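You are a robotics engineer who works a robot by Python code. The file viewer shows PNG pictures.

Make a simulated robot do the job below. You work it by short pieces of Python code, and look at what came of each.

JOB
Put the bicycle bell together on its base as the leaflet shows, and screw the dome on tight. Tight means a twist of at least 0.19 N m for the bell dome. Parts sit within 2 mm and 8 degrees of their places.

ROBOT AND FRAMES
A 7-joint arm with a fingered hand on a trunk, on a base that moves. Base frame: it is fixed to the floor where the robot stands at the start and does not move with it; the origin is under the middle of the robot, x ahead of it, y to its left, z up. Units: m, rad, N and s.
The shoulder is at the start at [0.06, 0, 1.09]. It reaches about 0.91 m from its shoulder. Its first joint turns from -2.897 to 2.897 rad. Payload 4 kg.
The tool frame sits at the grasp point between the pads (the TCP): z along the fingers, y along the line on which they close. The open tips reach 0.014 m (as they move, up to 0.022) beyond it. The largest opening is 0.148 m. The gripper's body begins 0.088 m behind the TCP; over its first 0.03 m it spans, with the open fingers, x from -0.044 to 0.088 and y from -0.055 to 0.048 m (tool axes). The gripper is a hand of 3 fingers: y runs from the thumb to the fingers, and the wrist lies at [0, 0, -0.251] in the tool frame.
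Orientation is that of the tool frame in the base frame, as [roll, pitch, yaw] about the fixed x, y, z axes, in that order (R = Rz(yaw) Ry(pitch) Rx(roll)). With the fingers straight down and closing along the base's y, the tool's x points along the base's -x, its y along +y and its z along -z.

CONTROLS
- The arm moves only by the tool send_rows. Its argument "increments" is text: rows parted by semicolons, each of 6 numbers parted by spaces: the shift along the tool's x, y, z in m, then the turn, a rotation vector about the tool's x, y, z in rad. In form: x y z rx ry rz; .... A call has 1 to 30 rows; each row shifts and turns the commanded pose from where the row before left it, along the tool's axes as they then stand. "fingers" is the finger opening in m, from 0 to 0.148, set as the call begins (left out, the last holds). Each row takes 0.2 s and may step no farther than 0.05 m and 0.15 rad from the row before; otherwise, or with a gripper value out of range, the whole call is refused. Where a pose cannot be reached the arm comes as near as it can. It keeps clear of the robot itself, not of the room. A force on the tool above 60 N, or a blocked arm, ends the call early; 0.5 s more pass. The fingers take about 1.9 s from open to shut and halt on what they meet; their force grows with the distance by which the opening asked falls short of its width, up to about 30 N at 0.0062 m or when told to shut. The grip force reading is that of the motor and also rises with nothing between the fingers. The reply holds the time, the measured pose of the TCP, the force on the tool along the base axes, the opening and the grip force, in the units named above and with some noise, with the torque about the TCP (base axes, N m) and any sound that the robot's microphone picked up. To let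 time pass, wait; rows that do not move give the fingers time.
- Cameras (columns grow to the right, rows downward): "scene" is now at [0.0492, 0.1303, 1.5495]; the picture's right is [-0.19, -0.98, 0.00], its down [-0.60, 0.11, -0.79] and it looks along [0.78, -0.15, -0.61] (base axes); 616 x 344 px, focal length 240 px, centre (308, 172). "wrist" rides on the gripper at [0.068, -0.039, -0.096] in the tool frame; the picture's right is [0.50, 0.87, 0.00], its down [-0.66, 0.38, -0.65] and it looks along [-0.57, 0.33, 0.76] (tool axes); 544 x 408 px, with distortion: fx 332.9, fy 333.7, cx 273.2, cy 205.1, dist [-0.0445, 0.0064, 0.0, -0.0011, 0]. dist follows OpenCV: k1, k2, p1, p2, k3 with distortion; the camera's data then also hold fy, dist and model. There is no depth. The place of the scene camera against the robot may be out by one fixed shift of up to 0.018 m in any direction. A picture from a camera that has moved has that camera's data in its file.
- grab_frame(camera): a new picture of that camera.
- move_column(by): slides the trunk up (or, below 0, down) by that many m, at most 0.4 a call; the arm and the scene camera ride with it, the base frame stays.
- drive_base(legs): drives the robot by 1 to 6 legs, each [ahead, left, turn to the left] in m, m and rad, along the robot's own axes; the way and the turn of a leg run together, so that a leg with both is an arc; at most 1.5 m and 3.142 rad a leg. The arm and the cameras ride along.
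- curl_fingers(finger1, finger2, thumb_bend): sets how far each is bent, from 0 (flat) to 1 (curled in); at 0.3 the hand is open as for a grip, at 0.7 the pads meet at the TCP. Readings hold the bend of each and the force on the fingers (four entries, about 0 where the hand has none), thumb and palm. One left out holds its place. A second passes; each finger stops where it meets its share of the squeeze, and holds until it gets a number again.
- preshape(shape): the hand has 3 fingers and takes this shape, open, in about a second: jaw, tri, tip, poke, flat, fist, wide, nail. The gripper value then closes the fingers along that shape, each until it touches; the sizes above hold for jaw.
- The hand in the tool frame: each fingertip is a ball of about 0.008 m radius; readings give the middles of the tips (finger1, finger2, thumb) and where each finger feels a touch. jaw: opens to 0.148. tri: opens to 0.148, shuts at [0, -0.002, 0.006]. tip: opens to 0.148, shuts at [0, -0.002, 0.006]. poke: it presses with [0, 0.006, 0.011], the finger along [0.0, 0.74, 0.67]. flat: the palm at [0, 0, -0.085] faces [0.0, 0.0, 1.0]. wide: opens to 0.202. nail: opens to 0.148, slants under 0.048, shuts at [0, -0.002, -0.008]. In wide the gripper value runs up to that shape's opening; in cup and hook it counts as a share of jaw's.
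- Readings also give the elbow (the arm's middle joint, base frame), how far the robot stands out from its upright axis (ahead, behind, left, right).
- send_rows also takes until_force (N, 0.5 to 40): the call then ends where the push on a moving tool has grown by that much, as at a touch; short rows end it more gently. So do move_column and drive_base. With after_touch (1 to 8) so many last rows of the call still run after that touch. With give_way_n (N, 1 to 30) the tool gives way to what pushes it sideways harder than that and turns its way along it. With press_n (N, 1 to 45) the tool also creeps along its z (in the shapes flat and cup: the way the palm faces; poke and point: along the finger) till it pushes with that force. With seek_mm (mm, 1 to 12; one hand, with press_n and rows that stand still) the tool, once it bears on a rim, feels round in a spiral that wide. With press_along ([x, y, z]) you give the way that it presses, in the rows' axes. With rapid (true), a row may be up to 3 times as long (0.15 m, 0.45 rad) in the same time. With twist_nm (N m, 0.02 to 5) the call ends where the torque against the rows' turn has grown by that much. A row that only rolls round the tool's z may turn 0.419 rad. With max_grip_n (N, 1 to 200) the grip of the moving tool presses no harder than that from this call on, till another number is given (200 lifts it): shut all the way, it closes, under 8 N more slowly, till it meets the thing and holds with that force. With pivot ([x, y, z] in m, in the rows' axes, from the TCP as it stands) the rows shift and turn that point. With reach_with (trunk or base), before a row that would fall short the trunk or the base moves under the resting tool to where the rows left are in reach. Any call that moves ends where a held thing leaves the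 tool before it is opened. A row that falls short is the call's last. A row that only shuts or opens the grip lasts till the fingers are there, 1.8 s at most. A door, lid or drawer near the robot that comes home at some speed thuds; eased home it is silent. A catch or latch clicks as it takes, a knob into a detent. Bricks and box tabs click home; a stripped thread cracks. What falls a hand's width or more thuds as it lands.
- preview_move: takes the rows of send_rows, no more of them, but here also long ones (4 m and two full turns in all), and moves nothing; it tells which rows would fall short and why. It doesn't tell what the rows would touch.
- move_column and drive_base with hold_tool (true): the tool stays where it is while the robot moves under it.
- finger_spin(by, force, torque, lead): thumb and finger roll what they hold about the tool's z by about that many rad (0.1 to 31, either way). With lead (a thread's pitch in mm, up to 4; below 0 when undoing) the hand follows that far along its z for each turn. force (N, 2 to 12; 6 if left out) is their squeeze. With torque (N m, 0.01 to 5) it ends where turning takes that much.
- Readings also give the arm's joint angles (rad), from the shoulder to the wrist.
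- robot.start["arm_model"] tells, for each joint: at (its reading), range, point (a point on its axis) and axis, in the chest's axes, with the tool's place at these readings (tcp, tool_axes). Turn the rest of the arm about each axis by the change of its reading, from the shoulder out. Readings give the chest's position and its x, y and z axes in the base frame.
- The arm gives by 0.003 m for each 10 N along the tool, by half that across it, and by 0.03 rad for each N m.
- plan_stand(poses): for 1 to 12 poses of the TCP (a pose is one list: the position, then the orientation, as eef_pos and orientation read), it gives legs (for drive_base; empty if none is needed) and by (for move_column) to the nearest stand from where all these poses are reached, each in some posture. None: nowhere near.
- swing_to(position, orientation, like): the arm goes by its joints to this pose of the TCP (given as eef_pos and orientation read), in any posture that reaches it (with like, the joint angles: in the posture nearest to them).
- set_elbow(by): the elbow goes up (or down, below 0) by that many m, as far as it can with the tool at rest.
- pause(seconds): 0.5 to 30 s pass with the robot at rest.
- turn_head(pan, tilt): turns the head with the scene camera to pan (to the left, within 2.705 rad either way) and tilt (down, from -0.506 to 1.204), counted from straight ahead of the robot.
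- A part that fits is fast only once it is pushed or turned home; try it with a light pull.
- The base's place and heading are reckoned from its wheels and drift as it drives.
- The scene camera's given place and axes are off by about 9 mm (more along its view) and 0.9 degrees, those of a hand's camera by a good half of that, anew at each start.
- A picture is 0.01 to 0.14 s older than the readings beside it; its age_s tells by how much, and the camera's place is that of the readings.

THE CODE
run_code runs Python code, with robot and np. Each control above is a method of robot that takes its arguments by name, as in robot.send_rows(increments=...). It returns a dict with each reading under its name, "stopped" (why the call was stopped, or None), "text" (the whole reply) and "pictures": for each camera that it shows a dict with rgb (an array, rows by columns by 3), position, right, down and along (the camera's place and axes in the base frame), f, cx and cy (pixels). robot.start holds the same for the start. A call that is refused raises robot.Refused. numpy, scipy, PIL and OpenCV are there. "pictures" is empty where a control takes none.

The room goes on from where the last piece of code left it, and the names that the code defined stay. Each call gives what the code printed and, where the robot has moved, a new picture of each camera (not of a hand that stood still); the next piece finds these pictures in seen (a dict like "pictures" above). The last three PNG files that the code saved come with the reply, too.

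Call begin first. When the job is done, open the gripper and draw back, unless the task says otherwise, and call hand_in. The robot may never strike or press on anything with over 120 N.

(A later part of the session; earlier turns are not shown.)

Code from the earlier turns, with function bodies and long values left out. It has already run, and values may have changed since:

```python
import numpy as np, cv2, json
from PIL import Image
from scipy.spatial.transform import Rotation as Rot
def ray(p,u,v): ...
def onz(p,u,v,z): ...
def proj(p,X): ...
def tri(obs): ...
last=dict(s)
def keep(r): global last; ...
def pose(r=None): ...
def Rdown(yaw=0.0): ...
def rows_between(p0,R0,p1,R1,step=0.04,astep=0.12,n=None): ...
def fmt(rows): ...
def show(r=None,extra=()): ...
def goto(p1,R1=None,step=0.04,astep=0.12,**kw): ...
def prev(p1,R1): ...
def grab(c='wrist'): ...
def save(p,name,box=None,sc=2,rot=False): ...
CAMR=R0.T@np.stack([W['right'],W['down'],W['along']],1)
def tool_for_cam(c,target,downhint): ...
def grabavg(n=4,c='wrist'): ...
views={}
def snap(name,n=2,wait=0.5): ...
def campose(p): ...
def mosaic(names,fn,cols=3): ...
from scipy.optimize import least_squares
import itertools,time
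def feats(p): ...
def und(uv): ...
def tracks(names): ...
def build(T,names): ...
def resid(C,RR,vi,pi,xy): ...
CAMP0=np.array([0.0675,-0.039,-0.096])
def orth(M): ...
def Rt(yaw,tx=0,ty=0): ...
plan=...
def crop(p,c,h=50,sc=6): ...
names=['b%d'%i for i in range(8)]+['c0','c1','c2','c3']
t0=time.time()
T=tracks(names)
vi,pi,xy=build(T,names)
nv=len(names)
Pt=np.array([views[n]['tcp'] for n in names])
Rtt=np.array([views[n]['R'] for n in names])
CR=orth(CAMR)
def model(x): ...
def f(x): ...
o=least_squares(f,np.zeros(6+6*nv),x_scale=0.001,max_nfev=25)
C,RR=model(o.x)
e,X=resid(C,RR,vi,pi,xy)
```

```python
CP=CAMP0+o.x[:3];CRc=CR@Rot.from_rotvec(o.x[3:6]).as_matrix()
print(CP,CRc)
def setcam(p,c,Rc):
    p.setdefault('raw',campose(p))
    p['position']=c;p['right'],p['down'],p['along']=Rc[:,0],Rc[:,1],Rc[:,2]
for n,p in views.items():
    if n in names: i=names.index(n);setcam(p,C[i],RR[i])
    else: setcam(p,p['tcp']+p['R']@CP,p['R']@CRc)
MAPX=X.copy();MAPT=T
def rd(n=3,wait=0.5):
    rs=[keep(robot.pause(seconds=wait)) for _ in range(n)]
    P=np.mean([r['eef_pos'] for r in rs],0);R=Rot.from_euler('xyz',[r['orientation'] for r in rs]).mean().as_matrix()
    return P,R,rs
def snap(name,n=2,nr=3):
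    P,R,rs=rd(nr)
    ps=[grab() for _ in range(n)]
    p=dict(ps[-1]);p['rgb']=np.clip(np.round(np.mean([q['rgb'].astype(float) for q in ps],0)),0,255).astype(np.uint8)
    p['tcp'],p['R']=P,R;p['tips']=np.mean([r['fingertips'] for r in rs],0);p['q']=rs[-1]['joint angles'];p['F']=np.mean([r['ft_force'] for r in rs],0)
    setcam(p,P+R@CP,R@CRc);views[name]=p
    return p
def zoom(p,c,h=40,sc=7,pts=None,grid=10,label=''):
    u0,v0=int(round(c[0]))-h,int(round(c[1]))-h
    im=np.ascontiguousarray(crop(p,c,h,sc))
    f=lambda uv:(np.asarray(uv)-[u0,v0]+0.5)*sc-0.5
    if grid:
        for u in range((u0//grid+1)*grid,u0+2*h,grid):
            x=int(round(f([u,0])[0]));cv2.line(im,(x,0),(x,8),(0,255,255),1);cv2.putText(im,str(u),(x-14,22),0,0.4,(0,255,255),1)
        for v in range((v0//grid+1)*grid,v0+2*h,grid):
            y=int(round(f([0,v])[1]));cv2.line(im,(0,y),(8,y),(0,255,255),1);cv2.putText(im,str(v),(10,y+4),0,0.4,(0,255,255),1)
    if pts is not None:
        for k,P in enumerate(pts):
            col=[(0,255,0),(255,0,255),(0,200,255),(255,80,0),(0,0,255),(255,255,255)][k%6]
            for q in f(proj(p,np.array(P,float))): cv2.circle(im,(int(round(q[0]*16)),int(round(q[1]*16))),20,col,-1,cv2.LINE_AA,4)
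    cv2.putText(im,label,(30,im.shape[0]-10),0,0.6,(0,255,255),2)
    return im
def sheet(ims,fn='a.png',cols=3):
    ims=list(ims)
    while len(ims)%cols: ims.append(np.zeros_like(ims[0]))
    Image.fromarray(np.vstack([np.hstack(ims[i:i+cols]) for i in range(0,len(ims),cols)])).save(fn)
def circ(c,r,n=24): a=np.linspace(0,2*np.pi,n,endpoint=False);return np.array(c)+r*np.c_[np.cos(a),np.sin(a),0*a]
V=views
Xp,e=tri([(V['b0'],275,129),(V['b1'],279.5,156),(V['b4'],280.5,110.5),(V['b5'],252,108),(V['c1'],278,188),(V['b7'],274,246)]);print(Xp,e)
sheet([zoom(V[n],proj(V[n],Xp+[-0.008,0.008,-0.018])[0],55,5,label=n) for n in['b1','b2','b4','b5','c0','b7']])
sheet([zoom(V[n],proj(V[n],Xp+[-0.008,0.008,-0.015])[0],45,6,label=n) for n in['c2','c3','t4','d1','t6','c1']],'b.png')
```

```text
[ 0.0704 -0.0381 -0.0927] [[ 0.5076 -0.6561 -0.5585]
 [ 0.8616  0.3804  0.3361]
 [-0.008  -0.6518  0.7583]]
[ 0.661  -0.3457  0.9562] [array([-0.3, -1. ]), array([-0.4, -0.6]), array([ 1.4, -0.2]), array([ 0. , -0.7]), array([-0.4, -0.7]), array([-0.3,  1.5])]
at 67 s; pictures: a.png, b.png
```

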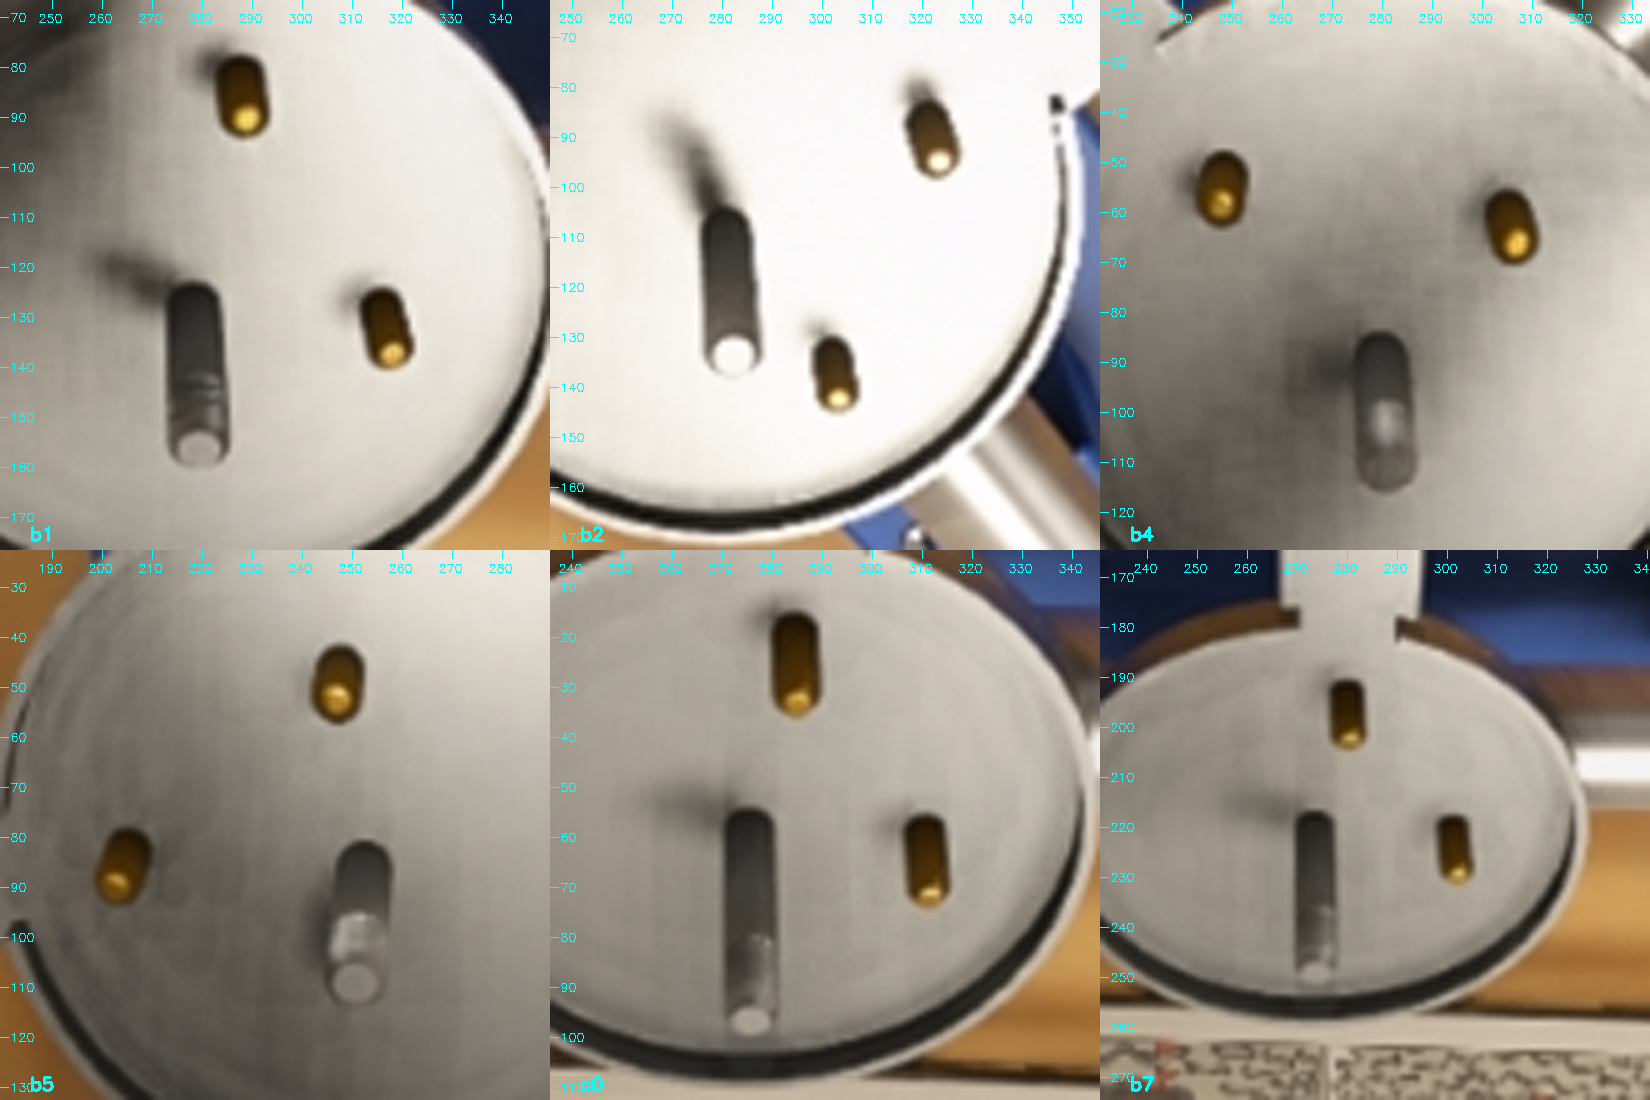

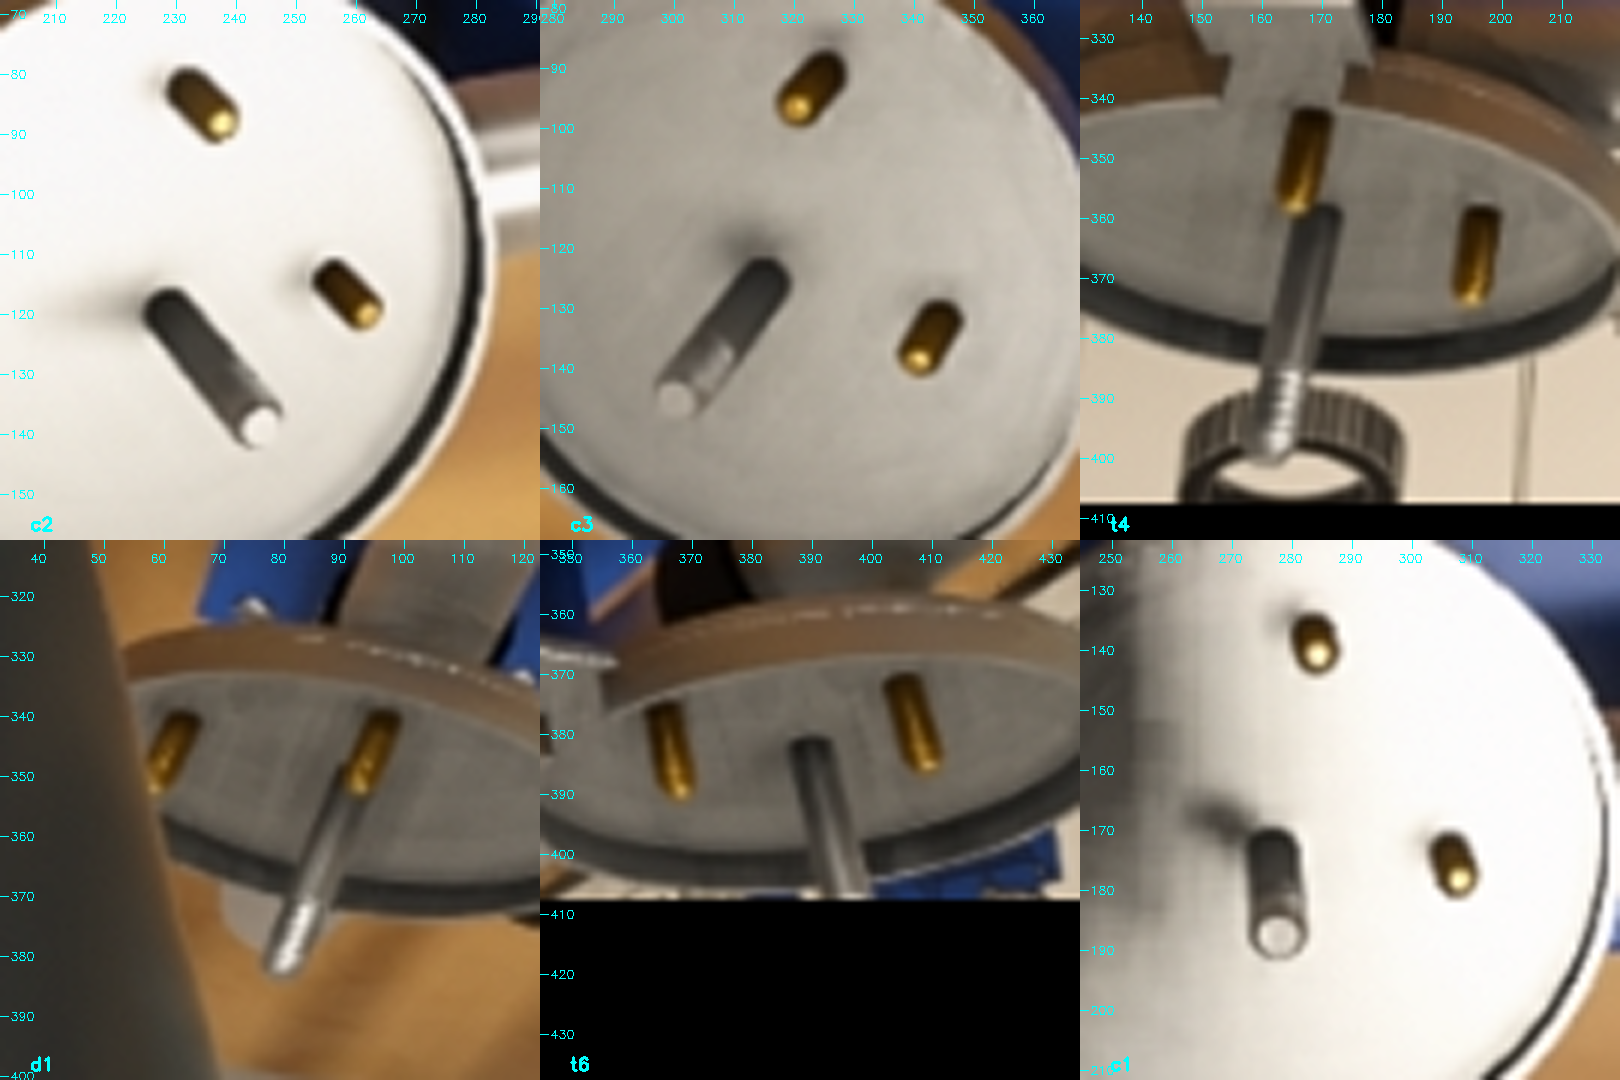

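```python
nm=['b1','b2','b4','b5','c0','b7','c1','c2','c3']
post=[(279.4,156.4),(282.2,133.8),(281,111.2),(250.6,109.2),(275.8,96.6),(273.8,248.8),(277.8,187.7),(244,138.7),(300.3,145.2)]
pin1=[(288.8,90.4),(323.2,94.8),(247.8,58.6),(202.8,89.6),(285,33),(280.4,202.6),(284.3,140.7),(237.5,88.2),(320.5,96.5)]
pin2=[(318.2,137.2),(303.2,142.2),(306.8,66.4),(247,52.4),(311.6,71.2),(302.2,229.4),(307.8,178.2),(261.7,119.8),(340.7,138.5)]
out=[]
for L in(post,pin1,pin2):
    X,e=tri([(V[n],*uv) for n,uv in zip(nm,L)]);print(X*1000,np.array(e).T);out.append(X)
POST,PIN1,PIN2=out
print(np.linalg.norm((PIN1-POST)[:2]),np.linalg.norm((PIN2-POST)[:2]),np.linalg.norm((PIN2-PIN1)[:2]))
for z in(0.928,0.930,0.932): print(z,onz(V['b1'],278.2,127.6,z),onz(V['b1'],287.4,81.8,z),onz(V['b1'],316,127.8,z))
ZF=0.930
def at(P,z): return np.array([P[0],P[1],z])
pts=[np.vstack([circ(at(POST,ZF),0.0025,12),circ(at(PIN1,ZF),0.002,12),circ(at(PIN2,ZF),0.002,12)]),circ(at(POST,ZF+0.003),0.035,60),circ(at(POST,ZF+0.003),0.0335,60)]
sheet([zoom(V[n],proj(V[n],at(POST,0.935))[0],90,3,pts=pts,grid=20,label=n) for n in['b1','b2','b4','b5','b7','t4']])
```

```text
[ 660.4688 -345.6972  957.9797] [[-0.2  0.1  0.2  0.2 -0.1 -0.1 -0.1  0.2  0.1]
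 [ 0.2  0.1  0.1 -0.1 -0.1  0.2 -0.2 -0.1 -0.2]]
[ 636.6015 -341.5491  939.9583] [[-0.2  0.   0.1  0.2  0.1  0.1 -0.1  0.  -0.2]
 [-0.   0.1 -0.3  0.1 -0.2  0.1 -0.1 -0.1  0.1]]
[ 660.5489 -326.0384  939.792 ] [[-0.4  0.   0.2  0.  -0.1 -0.1  0.   0.1 -0.2]
 [ 0.1  0.1 -0.5 -0.1  0.1 -0.  -0.2 -0.   0. ]]
0.024225098986255685 0.019658953855859463 0.028531716968763204
0.928 [ 0.6615 -0.3457  0.928 ] [ 0.6371 -0.3416  0.928 ] [ 0.6614 -0.3256  0.928 ]
0.93 [ 0.6604 -0.3457  0.93  ] [ 0.6363 -0.3417  0.93  ] [ 0.6604 -0.3259  0.93  ]
0.932 [ 0.6594 -0.3458  0.932 ] [ 0.6356 -0.3418  0.932 ] [ 0.6594 -0.3262  0.932 ]
at 67 s; pictures: a.png
```

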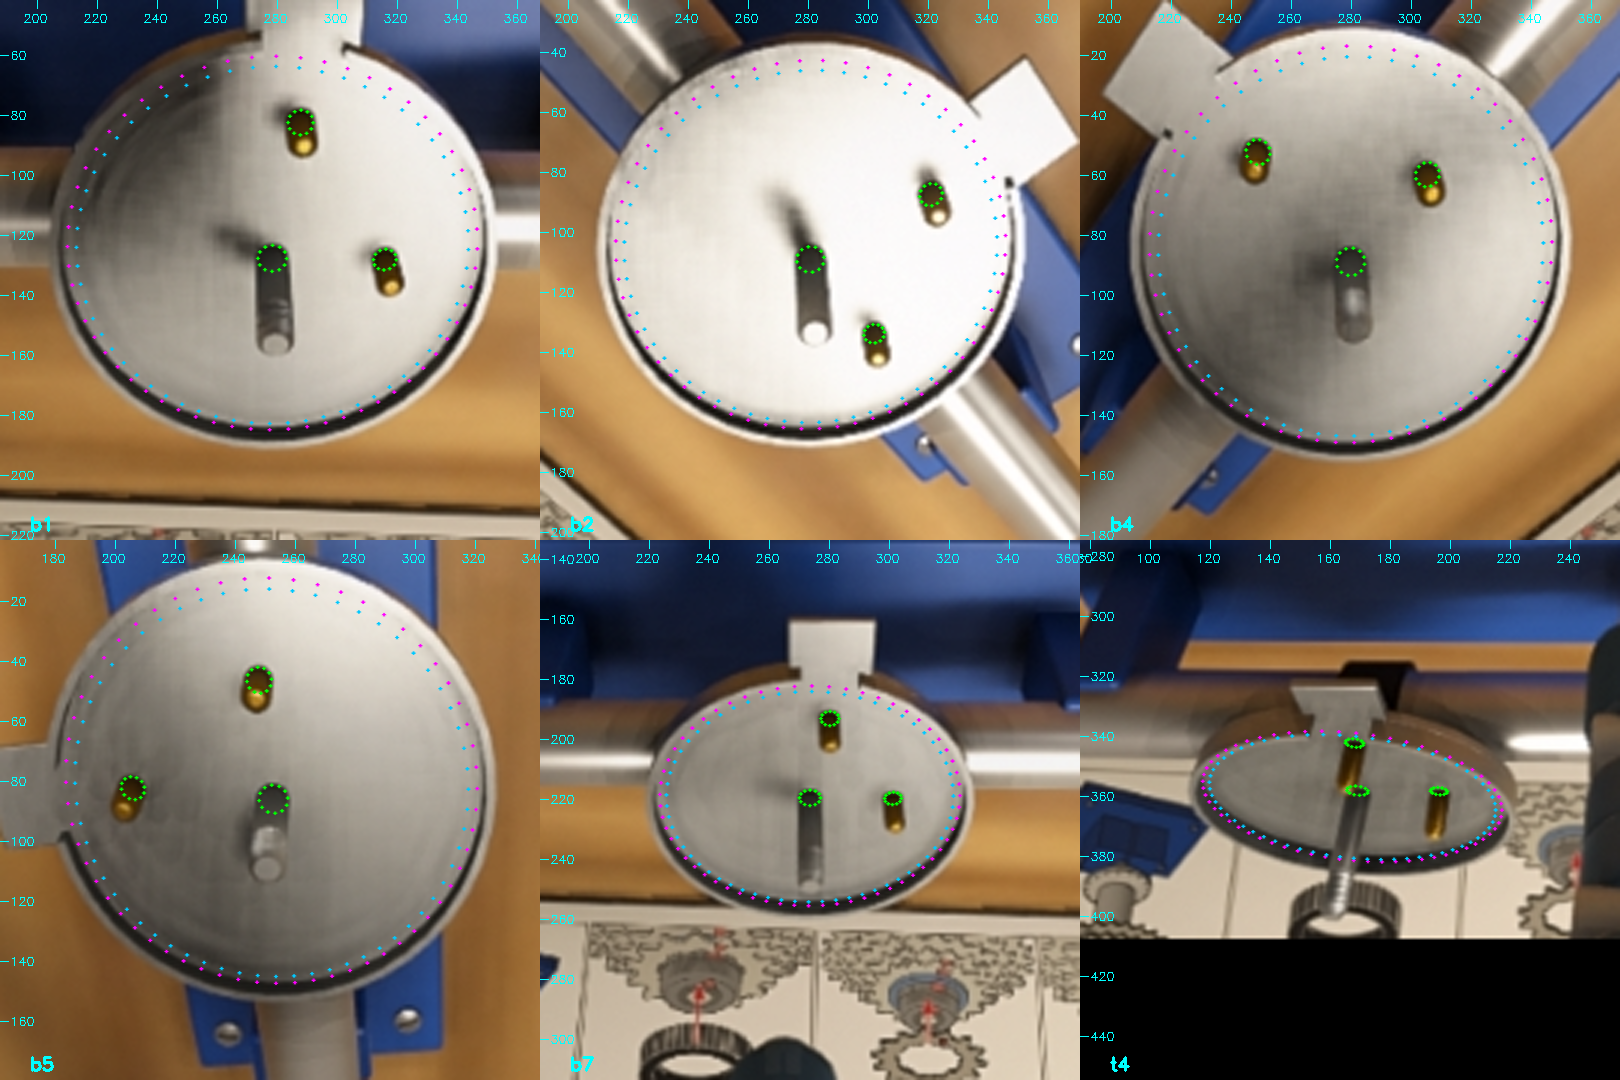

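```python
def ortho(p,c,z,h=0.03,N=540,pts=None,label='',tick=10):
    # up = +x, left = +y
    t=((np.arange(N)+0.5)/N*2-1)*h
    Y,X=np.meshgrid(c[1]-t,c[0]-t)
    uv=proj(p,np.c_[X.ravel(),Y.ravel(),np.full(N*N,z)]).astype(np.float32).reshape(N,N,2)
    im=cv2.remap(p['rgb'],uv[...,0],uv[...,1],cv2.INTER_CUBIC)
    f=lambda P:(((c[1]-P[1])/h+1)*N/2-0.5,((c[0]-P[0])/h+1)*N/2-0.5)
    for k in range(int((c[1]-h)*1000/tick)-1,int((c[1]+h)*1000/tick)+2):
        x=int(round(f([0,k*tick/1000])[0]));cv2.line(im,(x,0),(x,8),(0,255,255),1);cv2.putText(im,str(k*tick),(x-20,22),0,0.4,(0,255,255),1)
    for k in range(int((c[0]-h)*1000/tick)-1,int((c[0]+h)*1000/tick)+2):
        y=int(round(f([k*tick/1000,0])[1]));cv2.line(im,(0,y),(8,y),(0,255,255),1);cv2.putText(im,str(k*tick),(10,y+4),0,0.4,(0,255,255),1)
    if pts is not None:
        for k,P in enumerate(pts):
            col=[(0,255,0),(255,0,255),(0,200,255),(255,80,0),(0,0,255),(255,255,255)][k%6]
            for q in np.atleast_2d(P):
                q=f(q);cv2.circle(im,(int(round(q[0]*16)),int(round(q[1]*16))),20,col,-1,cv2.LINE_AA,4)
    cv2.putText(im,label+' z=%.4f'%z,(50,N-10),0,0.5,(0,255,255),2)
    return im
sheet([ortho(V[n],[0.63,-0.34],z,0.027,label=n) for z in(0.930,0.934) for n in['b1','b7','b4']])
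# lever hub top centre, tray screws
Xh,e=tri([(V['t1'],265.2,145.2),(V['t2'],282.6,124.8),(V['t3'],244.3,220.8),(V['t4'],135.5,142)]);print(Xh,e)
Xs,e=tri([(V['t1'],214,182.5),(V['t2'],310.5,180),(V['t3'],272,253.6),(V['t4'],100.5,180.5)]);print(Xs,e)
LH=Xh
sheet([zoom(V[n],proj(V[n],Xh+[-0.009,0,-0.003])[0],h,sc,label=n) for n,h,sc in[('t1',60,7),('t2',70,6),('t3',60,7),('t4',60,7)]],'b.png',2)
```

```text
[ 0.5151 -0.348   0.8763] [array([ 0.1, -0.8]), array([ 0.7, -0.5]), array([-0.1,  0.3]), array([-0.5,  0.4])]
[ 0.547  -0.3809  0.8686] [array([-0.1, -0.2]), array([ 0.3, -0.5]), array([-0. ,  0.4]), array([-0.2, -0. ])]
at 67 s; pictures: a.png, b.png
```

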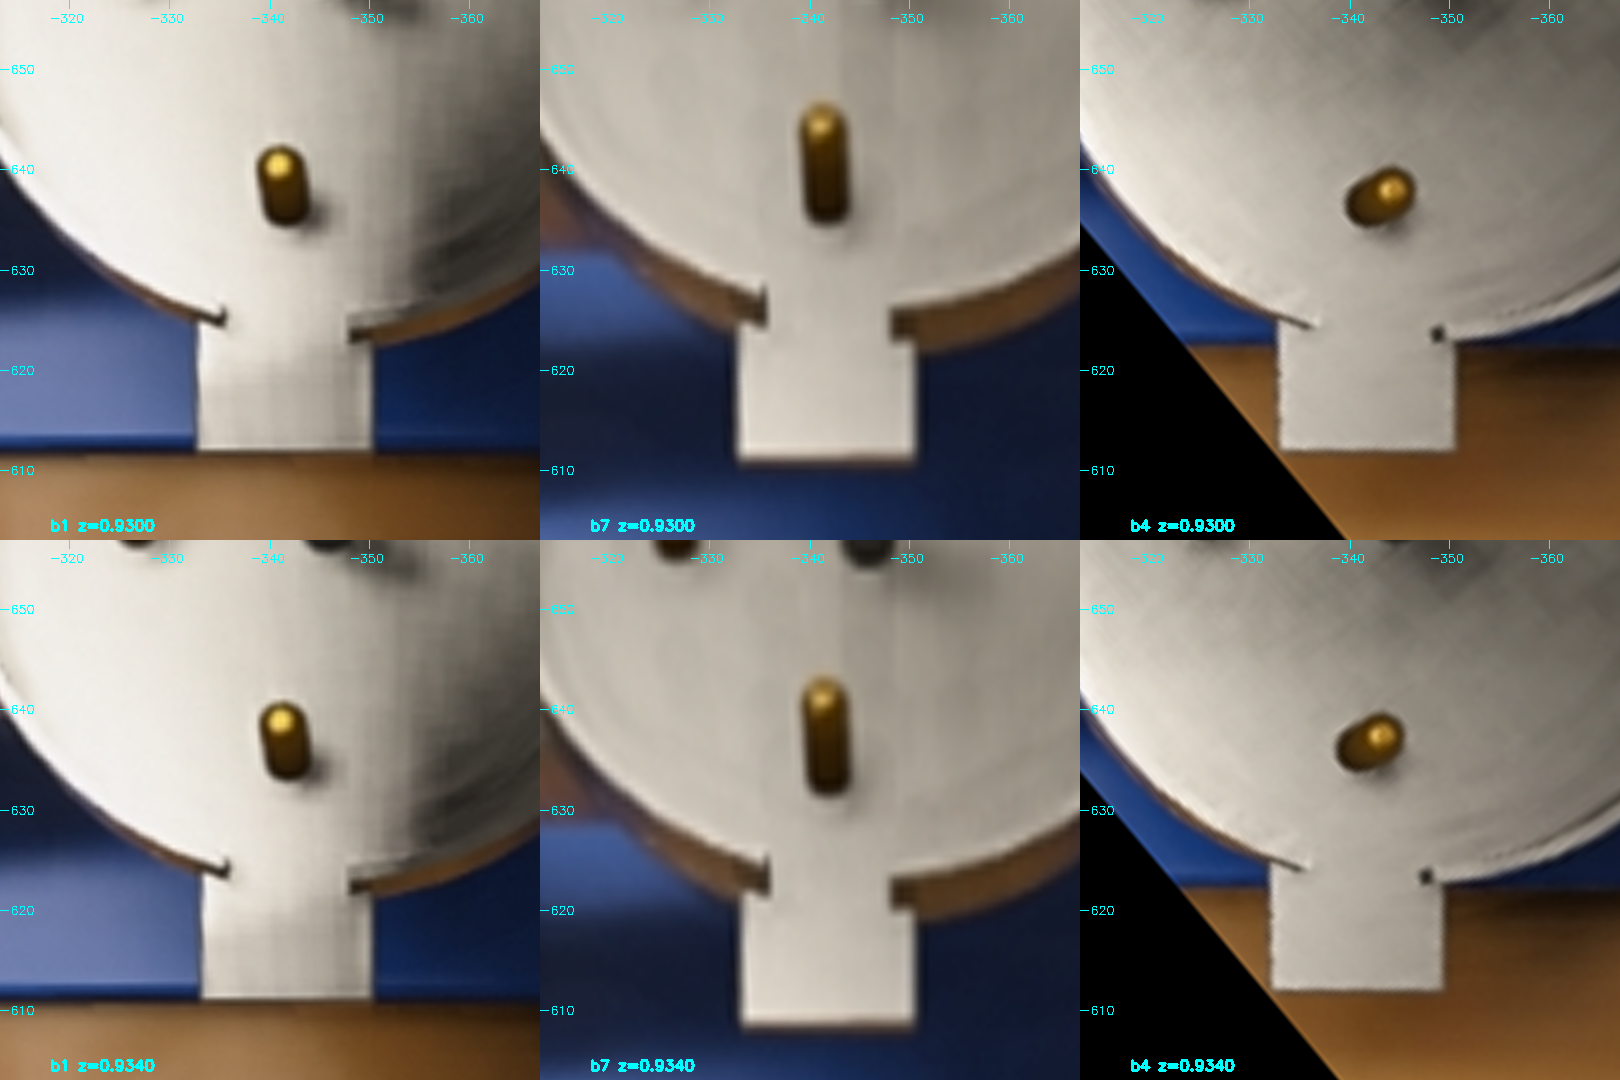

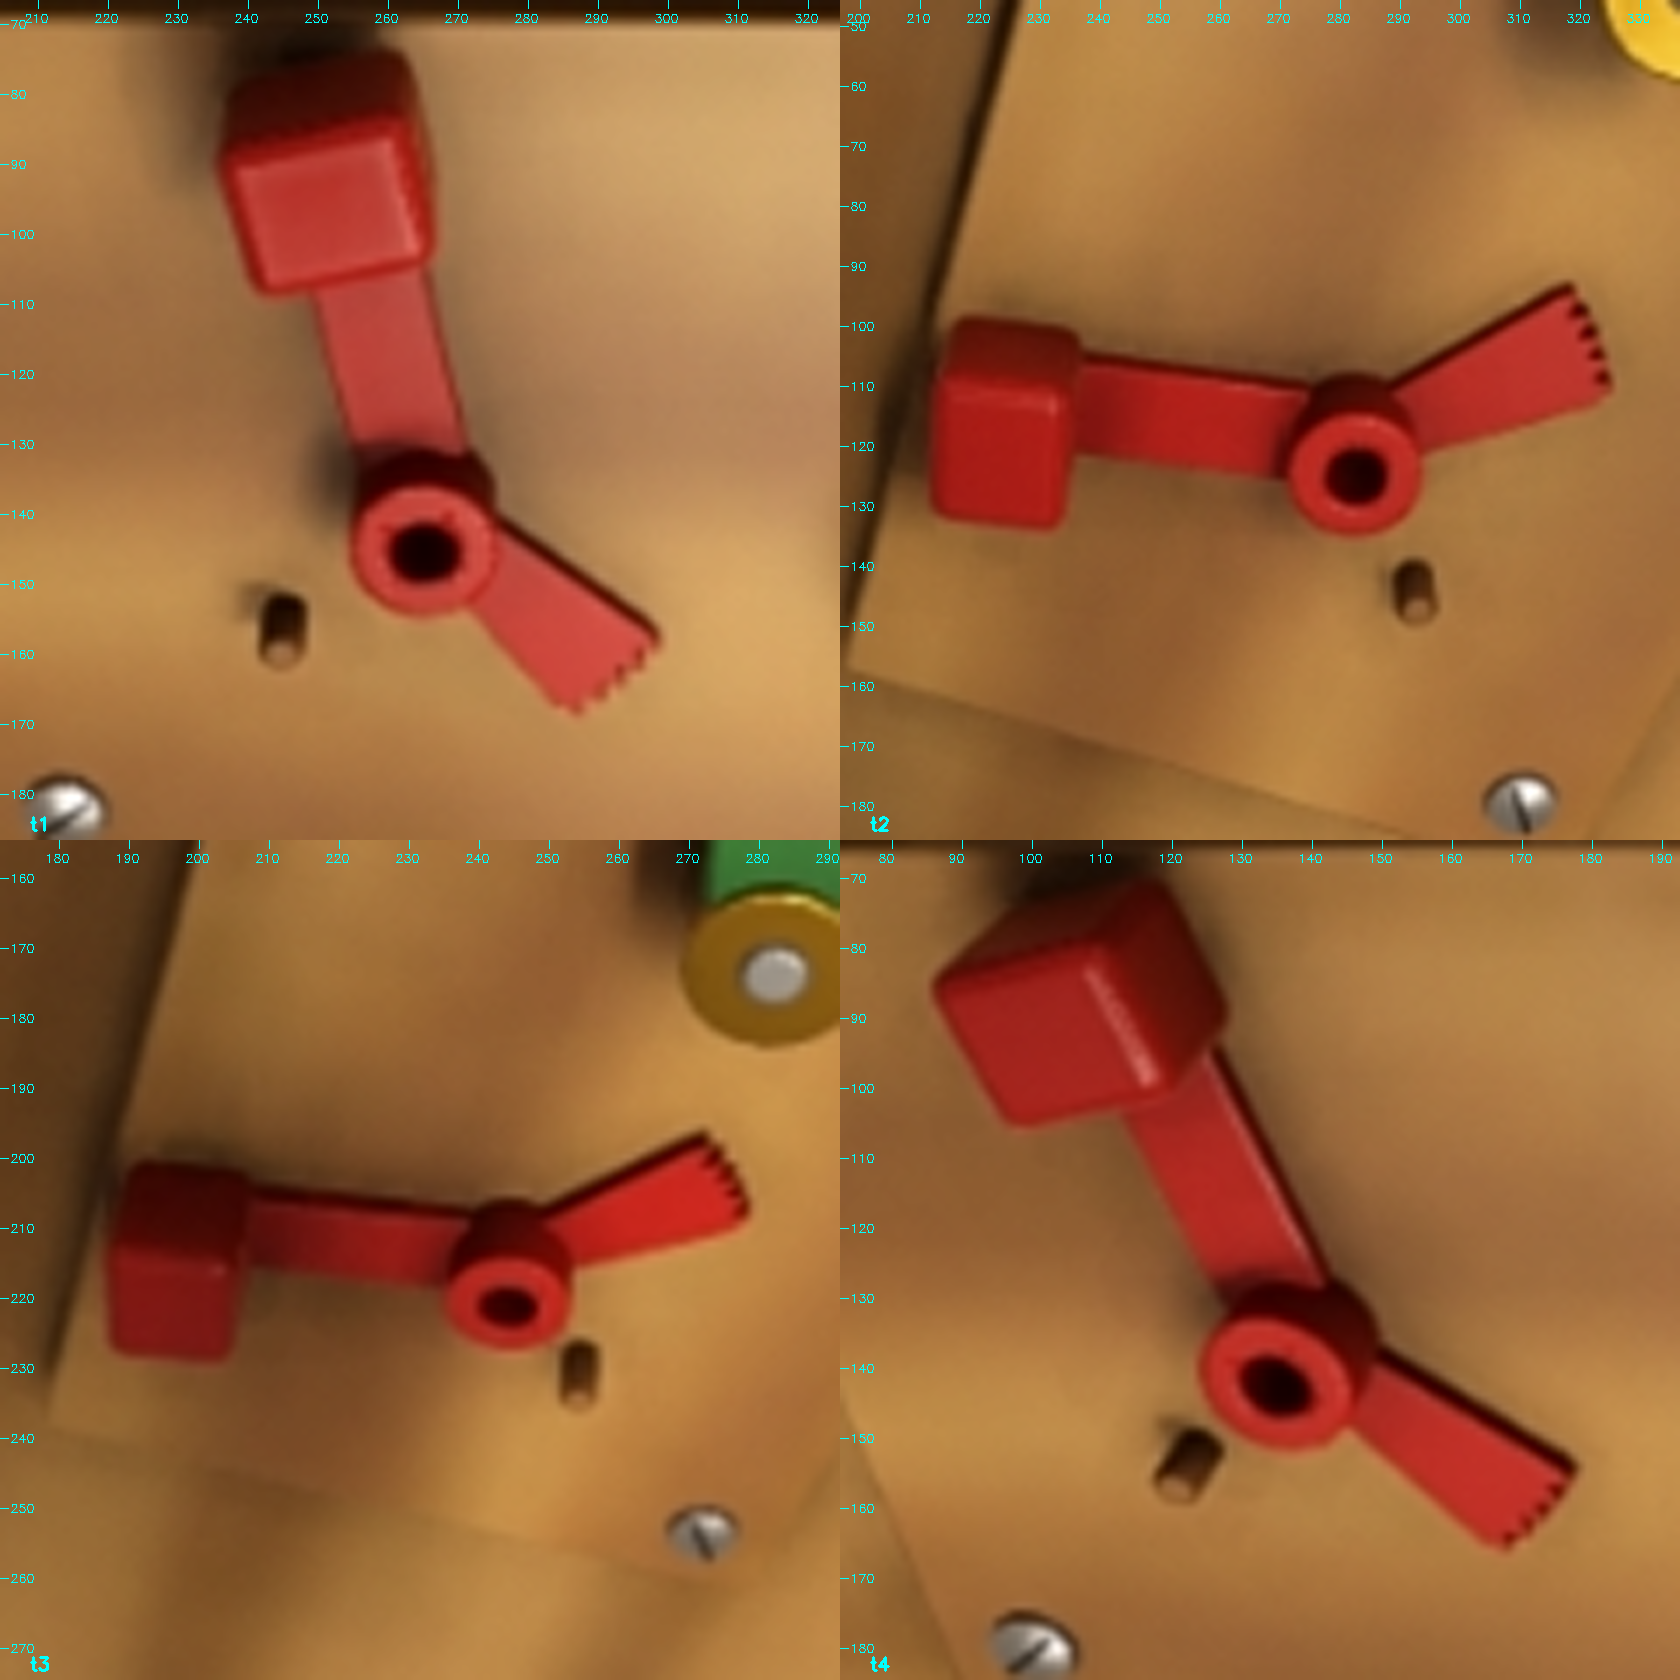

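```python
def T_(lbl,obs):
    X,e=tri([(V[n],u,v) for n,u,v in obs]);print(lbl,np.round(X*1000,1),'err',np.abs(e).max());return X
LH=T_('hub',[('t1',265.2,145.1),('t2',282.6,124.7),('t3',244.3,220.7),('t4',135.4,141.9)])
LB=T_('block top',[('t1',251.2,96.5),('t2',223,121.3),('t3',196.3,221),('t4',103.5,92)])
T_('sector corner',[('t1',298.5,158),('t2',318.5,94.5),('t3',272.5,197.7),('t4',177.5,155)])
T_('peg top',[('t1',244.8,159.6),('t2',293,147),('t3',254.3,234.3),('t4',120.8,156.8)])
T_('tray corner',[('t5',332.5,47),('t6',221,25),('t0',431,78)])
sheet([ortho(V[n],[0.507,-0.348],z,0.035,label=n) for z in(0.871,0.8765,0.882) for n in['t1','t2','t3']])
G0=T_('gear',[('t4',399.5,153),('t5',270.5,145),('t6',288,123.5),('t0',377,146)])
R0_=T_('rotor',[('t4',267.3,151),('t5',123,144.5),('t6',236.5,229.5),('t3',287.5,134),('t1',398.5,154.5)])
sheet([zoom(V[n],proj(V[n],G0)[0],34,8,label=n) for n in['t4','t5','t6']]+[zoom(V[n],proj(V[n],R0_)[0],68,4,label=n) for n in['t4','t3','t1']],'b.png')
```

```text
hub [ 515.1 -348.   876.2] err 0.8
block top [ 484.8 -354.4  881.1] err 1.5
sector corner [ 527.8 -328.3  869.4] err 0.9
peg top [ 526.  -359.9  874.1] err 0.7
tray corner [ 475.4 -170.2  864.2] err 3.5
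gear [ 520.2 -199.6  877.6] err 1.8
rotor [ 516.4 -274.8  883.6] err 1.5
at 67 s; pictures: a.png, b.png
```

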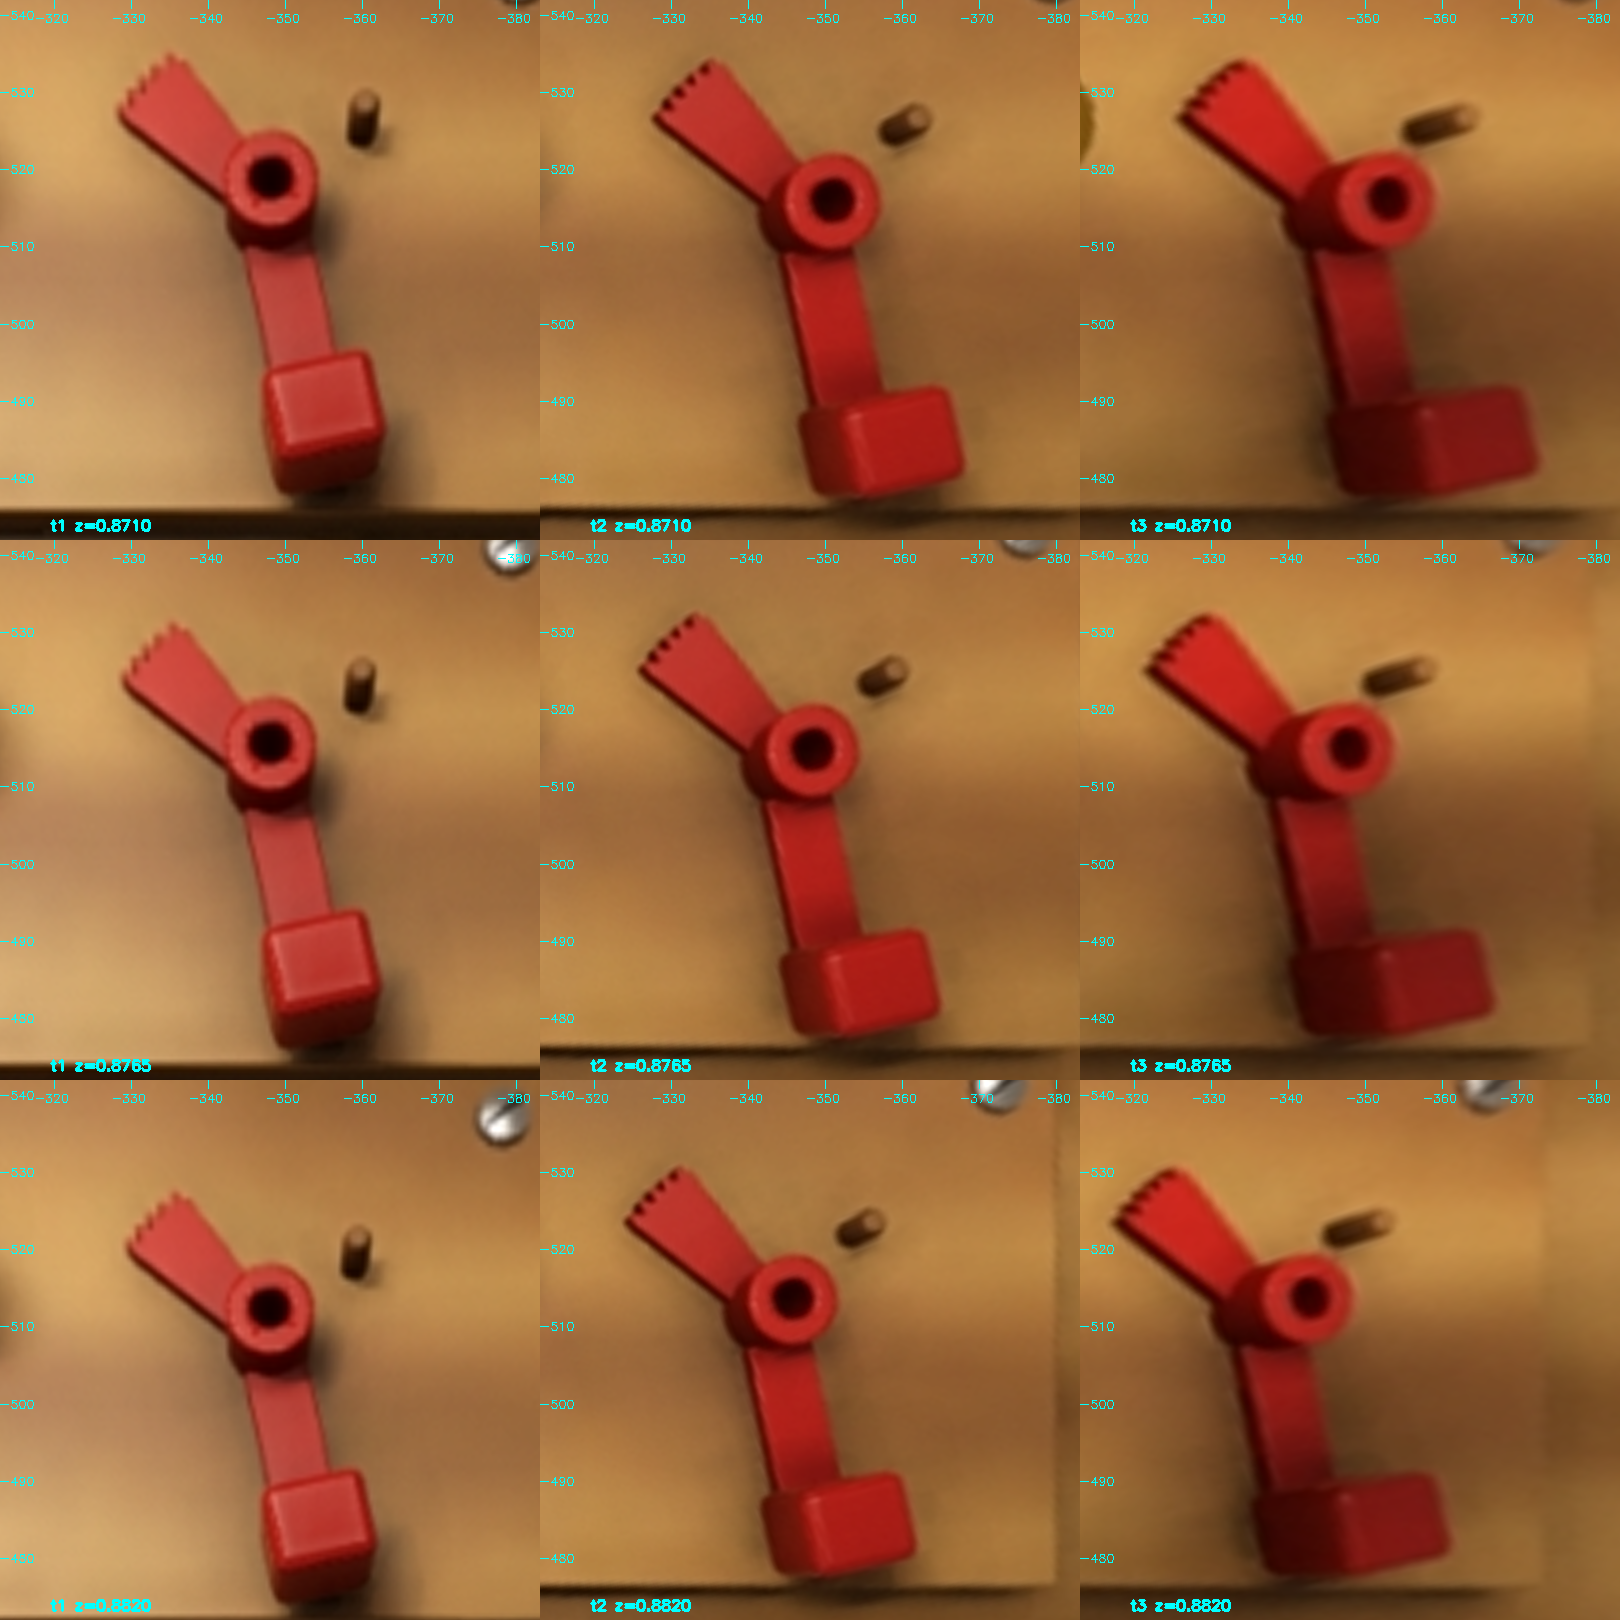

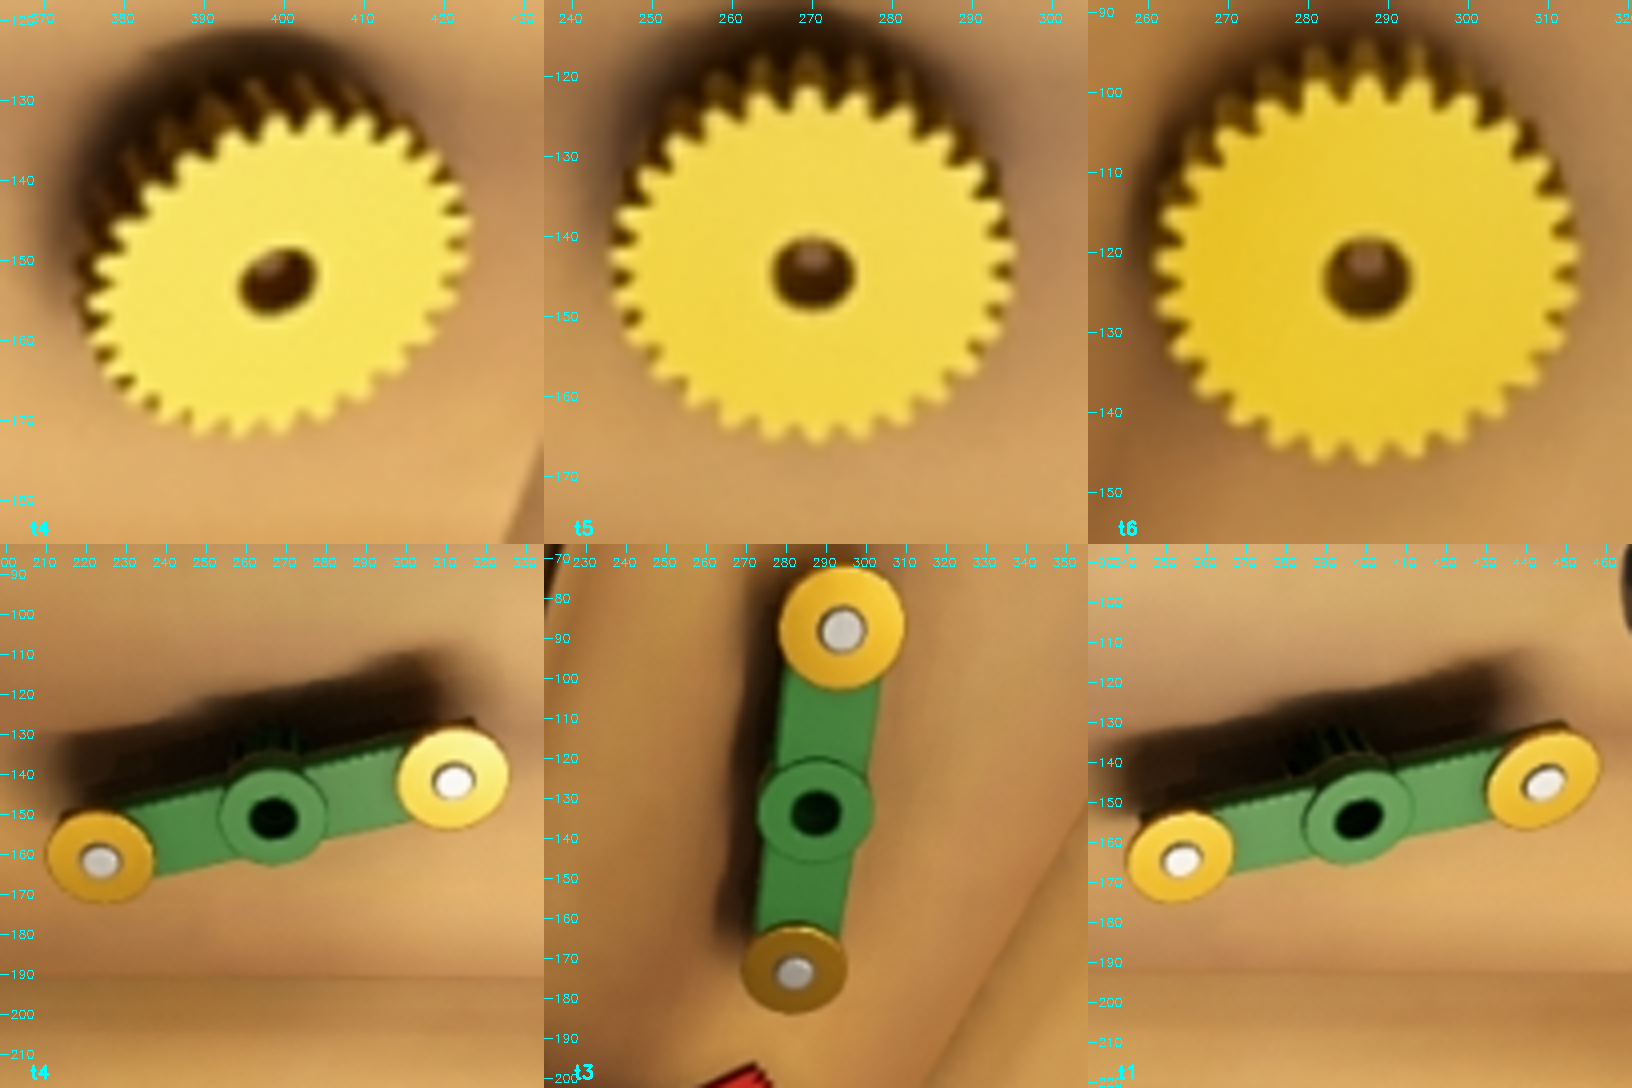

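```python
goto([0.50,-0.28,0.99],Rt(-30))
def fing(g,n=1,**kw):
    return keep(robot.send_rows(increments='; '.join(['0 0 0 0 0 0']*n),fingers=g,**kw))
nmz=[]
for sh in('tip','nail'):
    keep(robot.preshape(shape=sh))
    for g in(0.04,0.026,0.014):
        fing(g,3);p=snap('%s%d'%(sh,g*1000),nr=2);nmz.append('%s%d'%(sh,g*1000))
        print(sh,g,last['finger_gap'],last['bend'],np.round(p['tips']*1000,1).tolist())
ims=[]
for n in nmz:
    p=V[n];tp=p['tcp']+p['tips']@p['R'].T
    ims.append(zoom(p,(273,225),136,2,pts=[tp,[p['tcp']]],grid=50,label=n))
sheet(ims)
```

```text
tip 0.04 0.0394 [0.59, 0.59, 0.59] [[23.6, 14.2, 5.6], [-24.3, 13.9, 5.4], [0.3, -28.2, 5.8]]
tip 0.026 0.027 [0.63, 0.63, 0.63] [[18.3, 11.1, 6.0], [-17.7, 10.4, 6.7], [-0.3, -21.8, 6.0]]
tip 0.014 0.0144 [0.67, 0.66, 0.66] [[13.5, 6.4, 5.9], [-12.9, 8.0, 5.8], [-0.2, -14.6, 6.4]]
nail 0.04 0.0379 [0.64, 0.64, 0.52] [[24.3, 14.1, -8.4], [-24.2, 13.1, -8.6], [0.2, -28.8, -7.5]]
nail 0.026 0.0257 [0.68, 0.68, 0.56] [[17.7, 10.2, -7.7], [-18.2, 10.2, -7.7], [-0.2, -21.6, -8.3]]
nail 0.014 0.0131 [0.71, 0.71, 0.6] [[13.3, 8.3, -7.4], [-12.8, 7.9, -7.4], [-0.6, -14.4, -8.3]]
at 89 s; pictures: scene, wrist, a.png
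```

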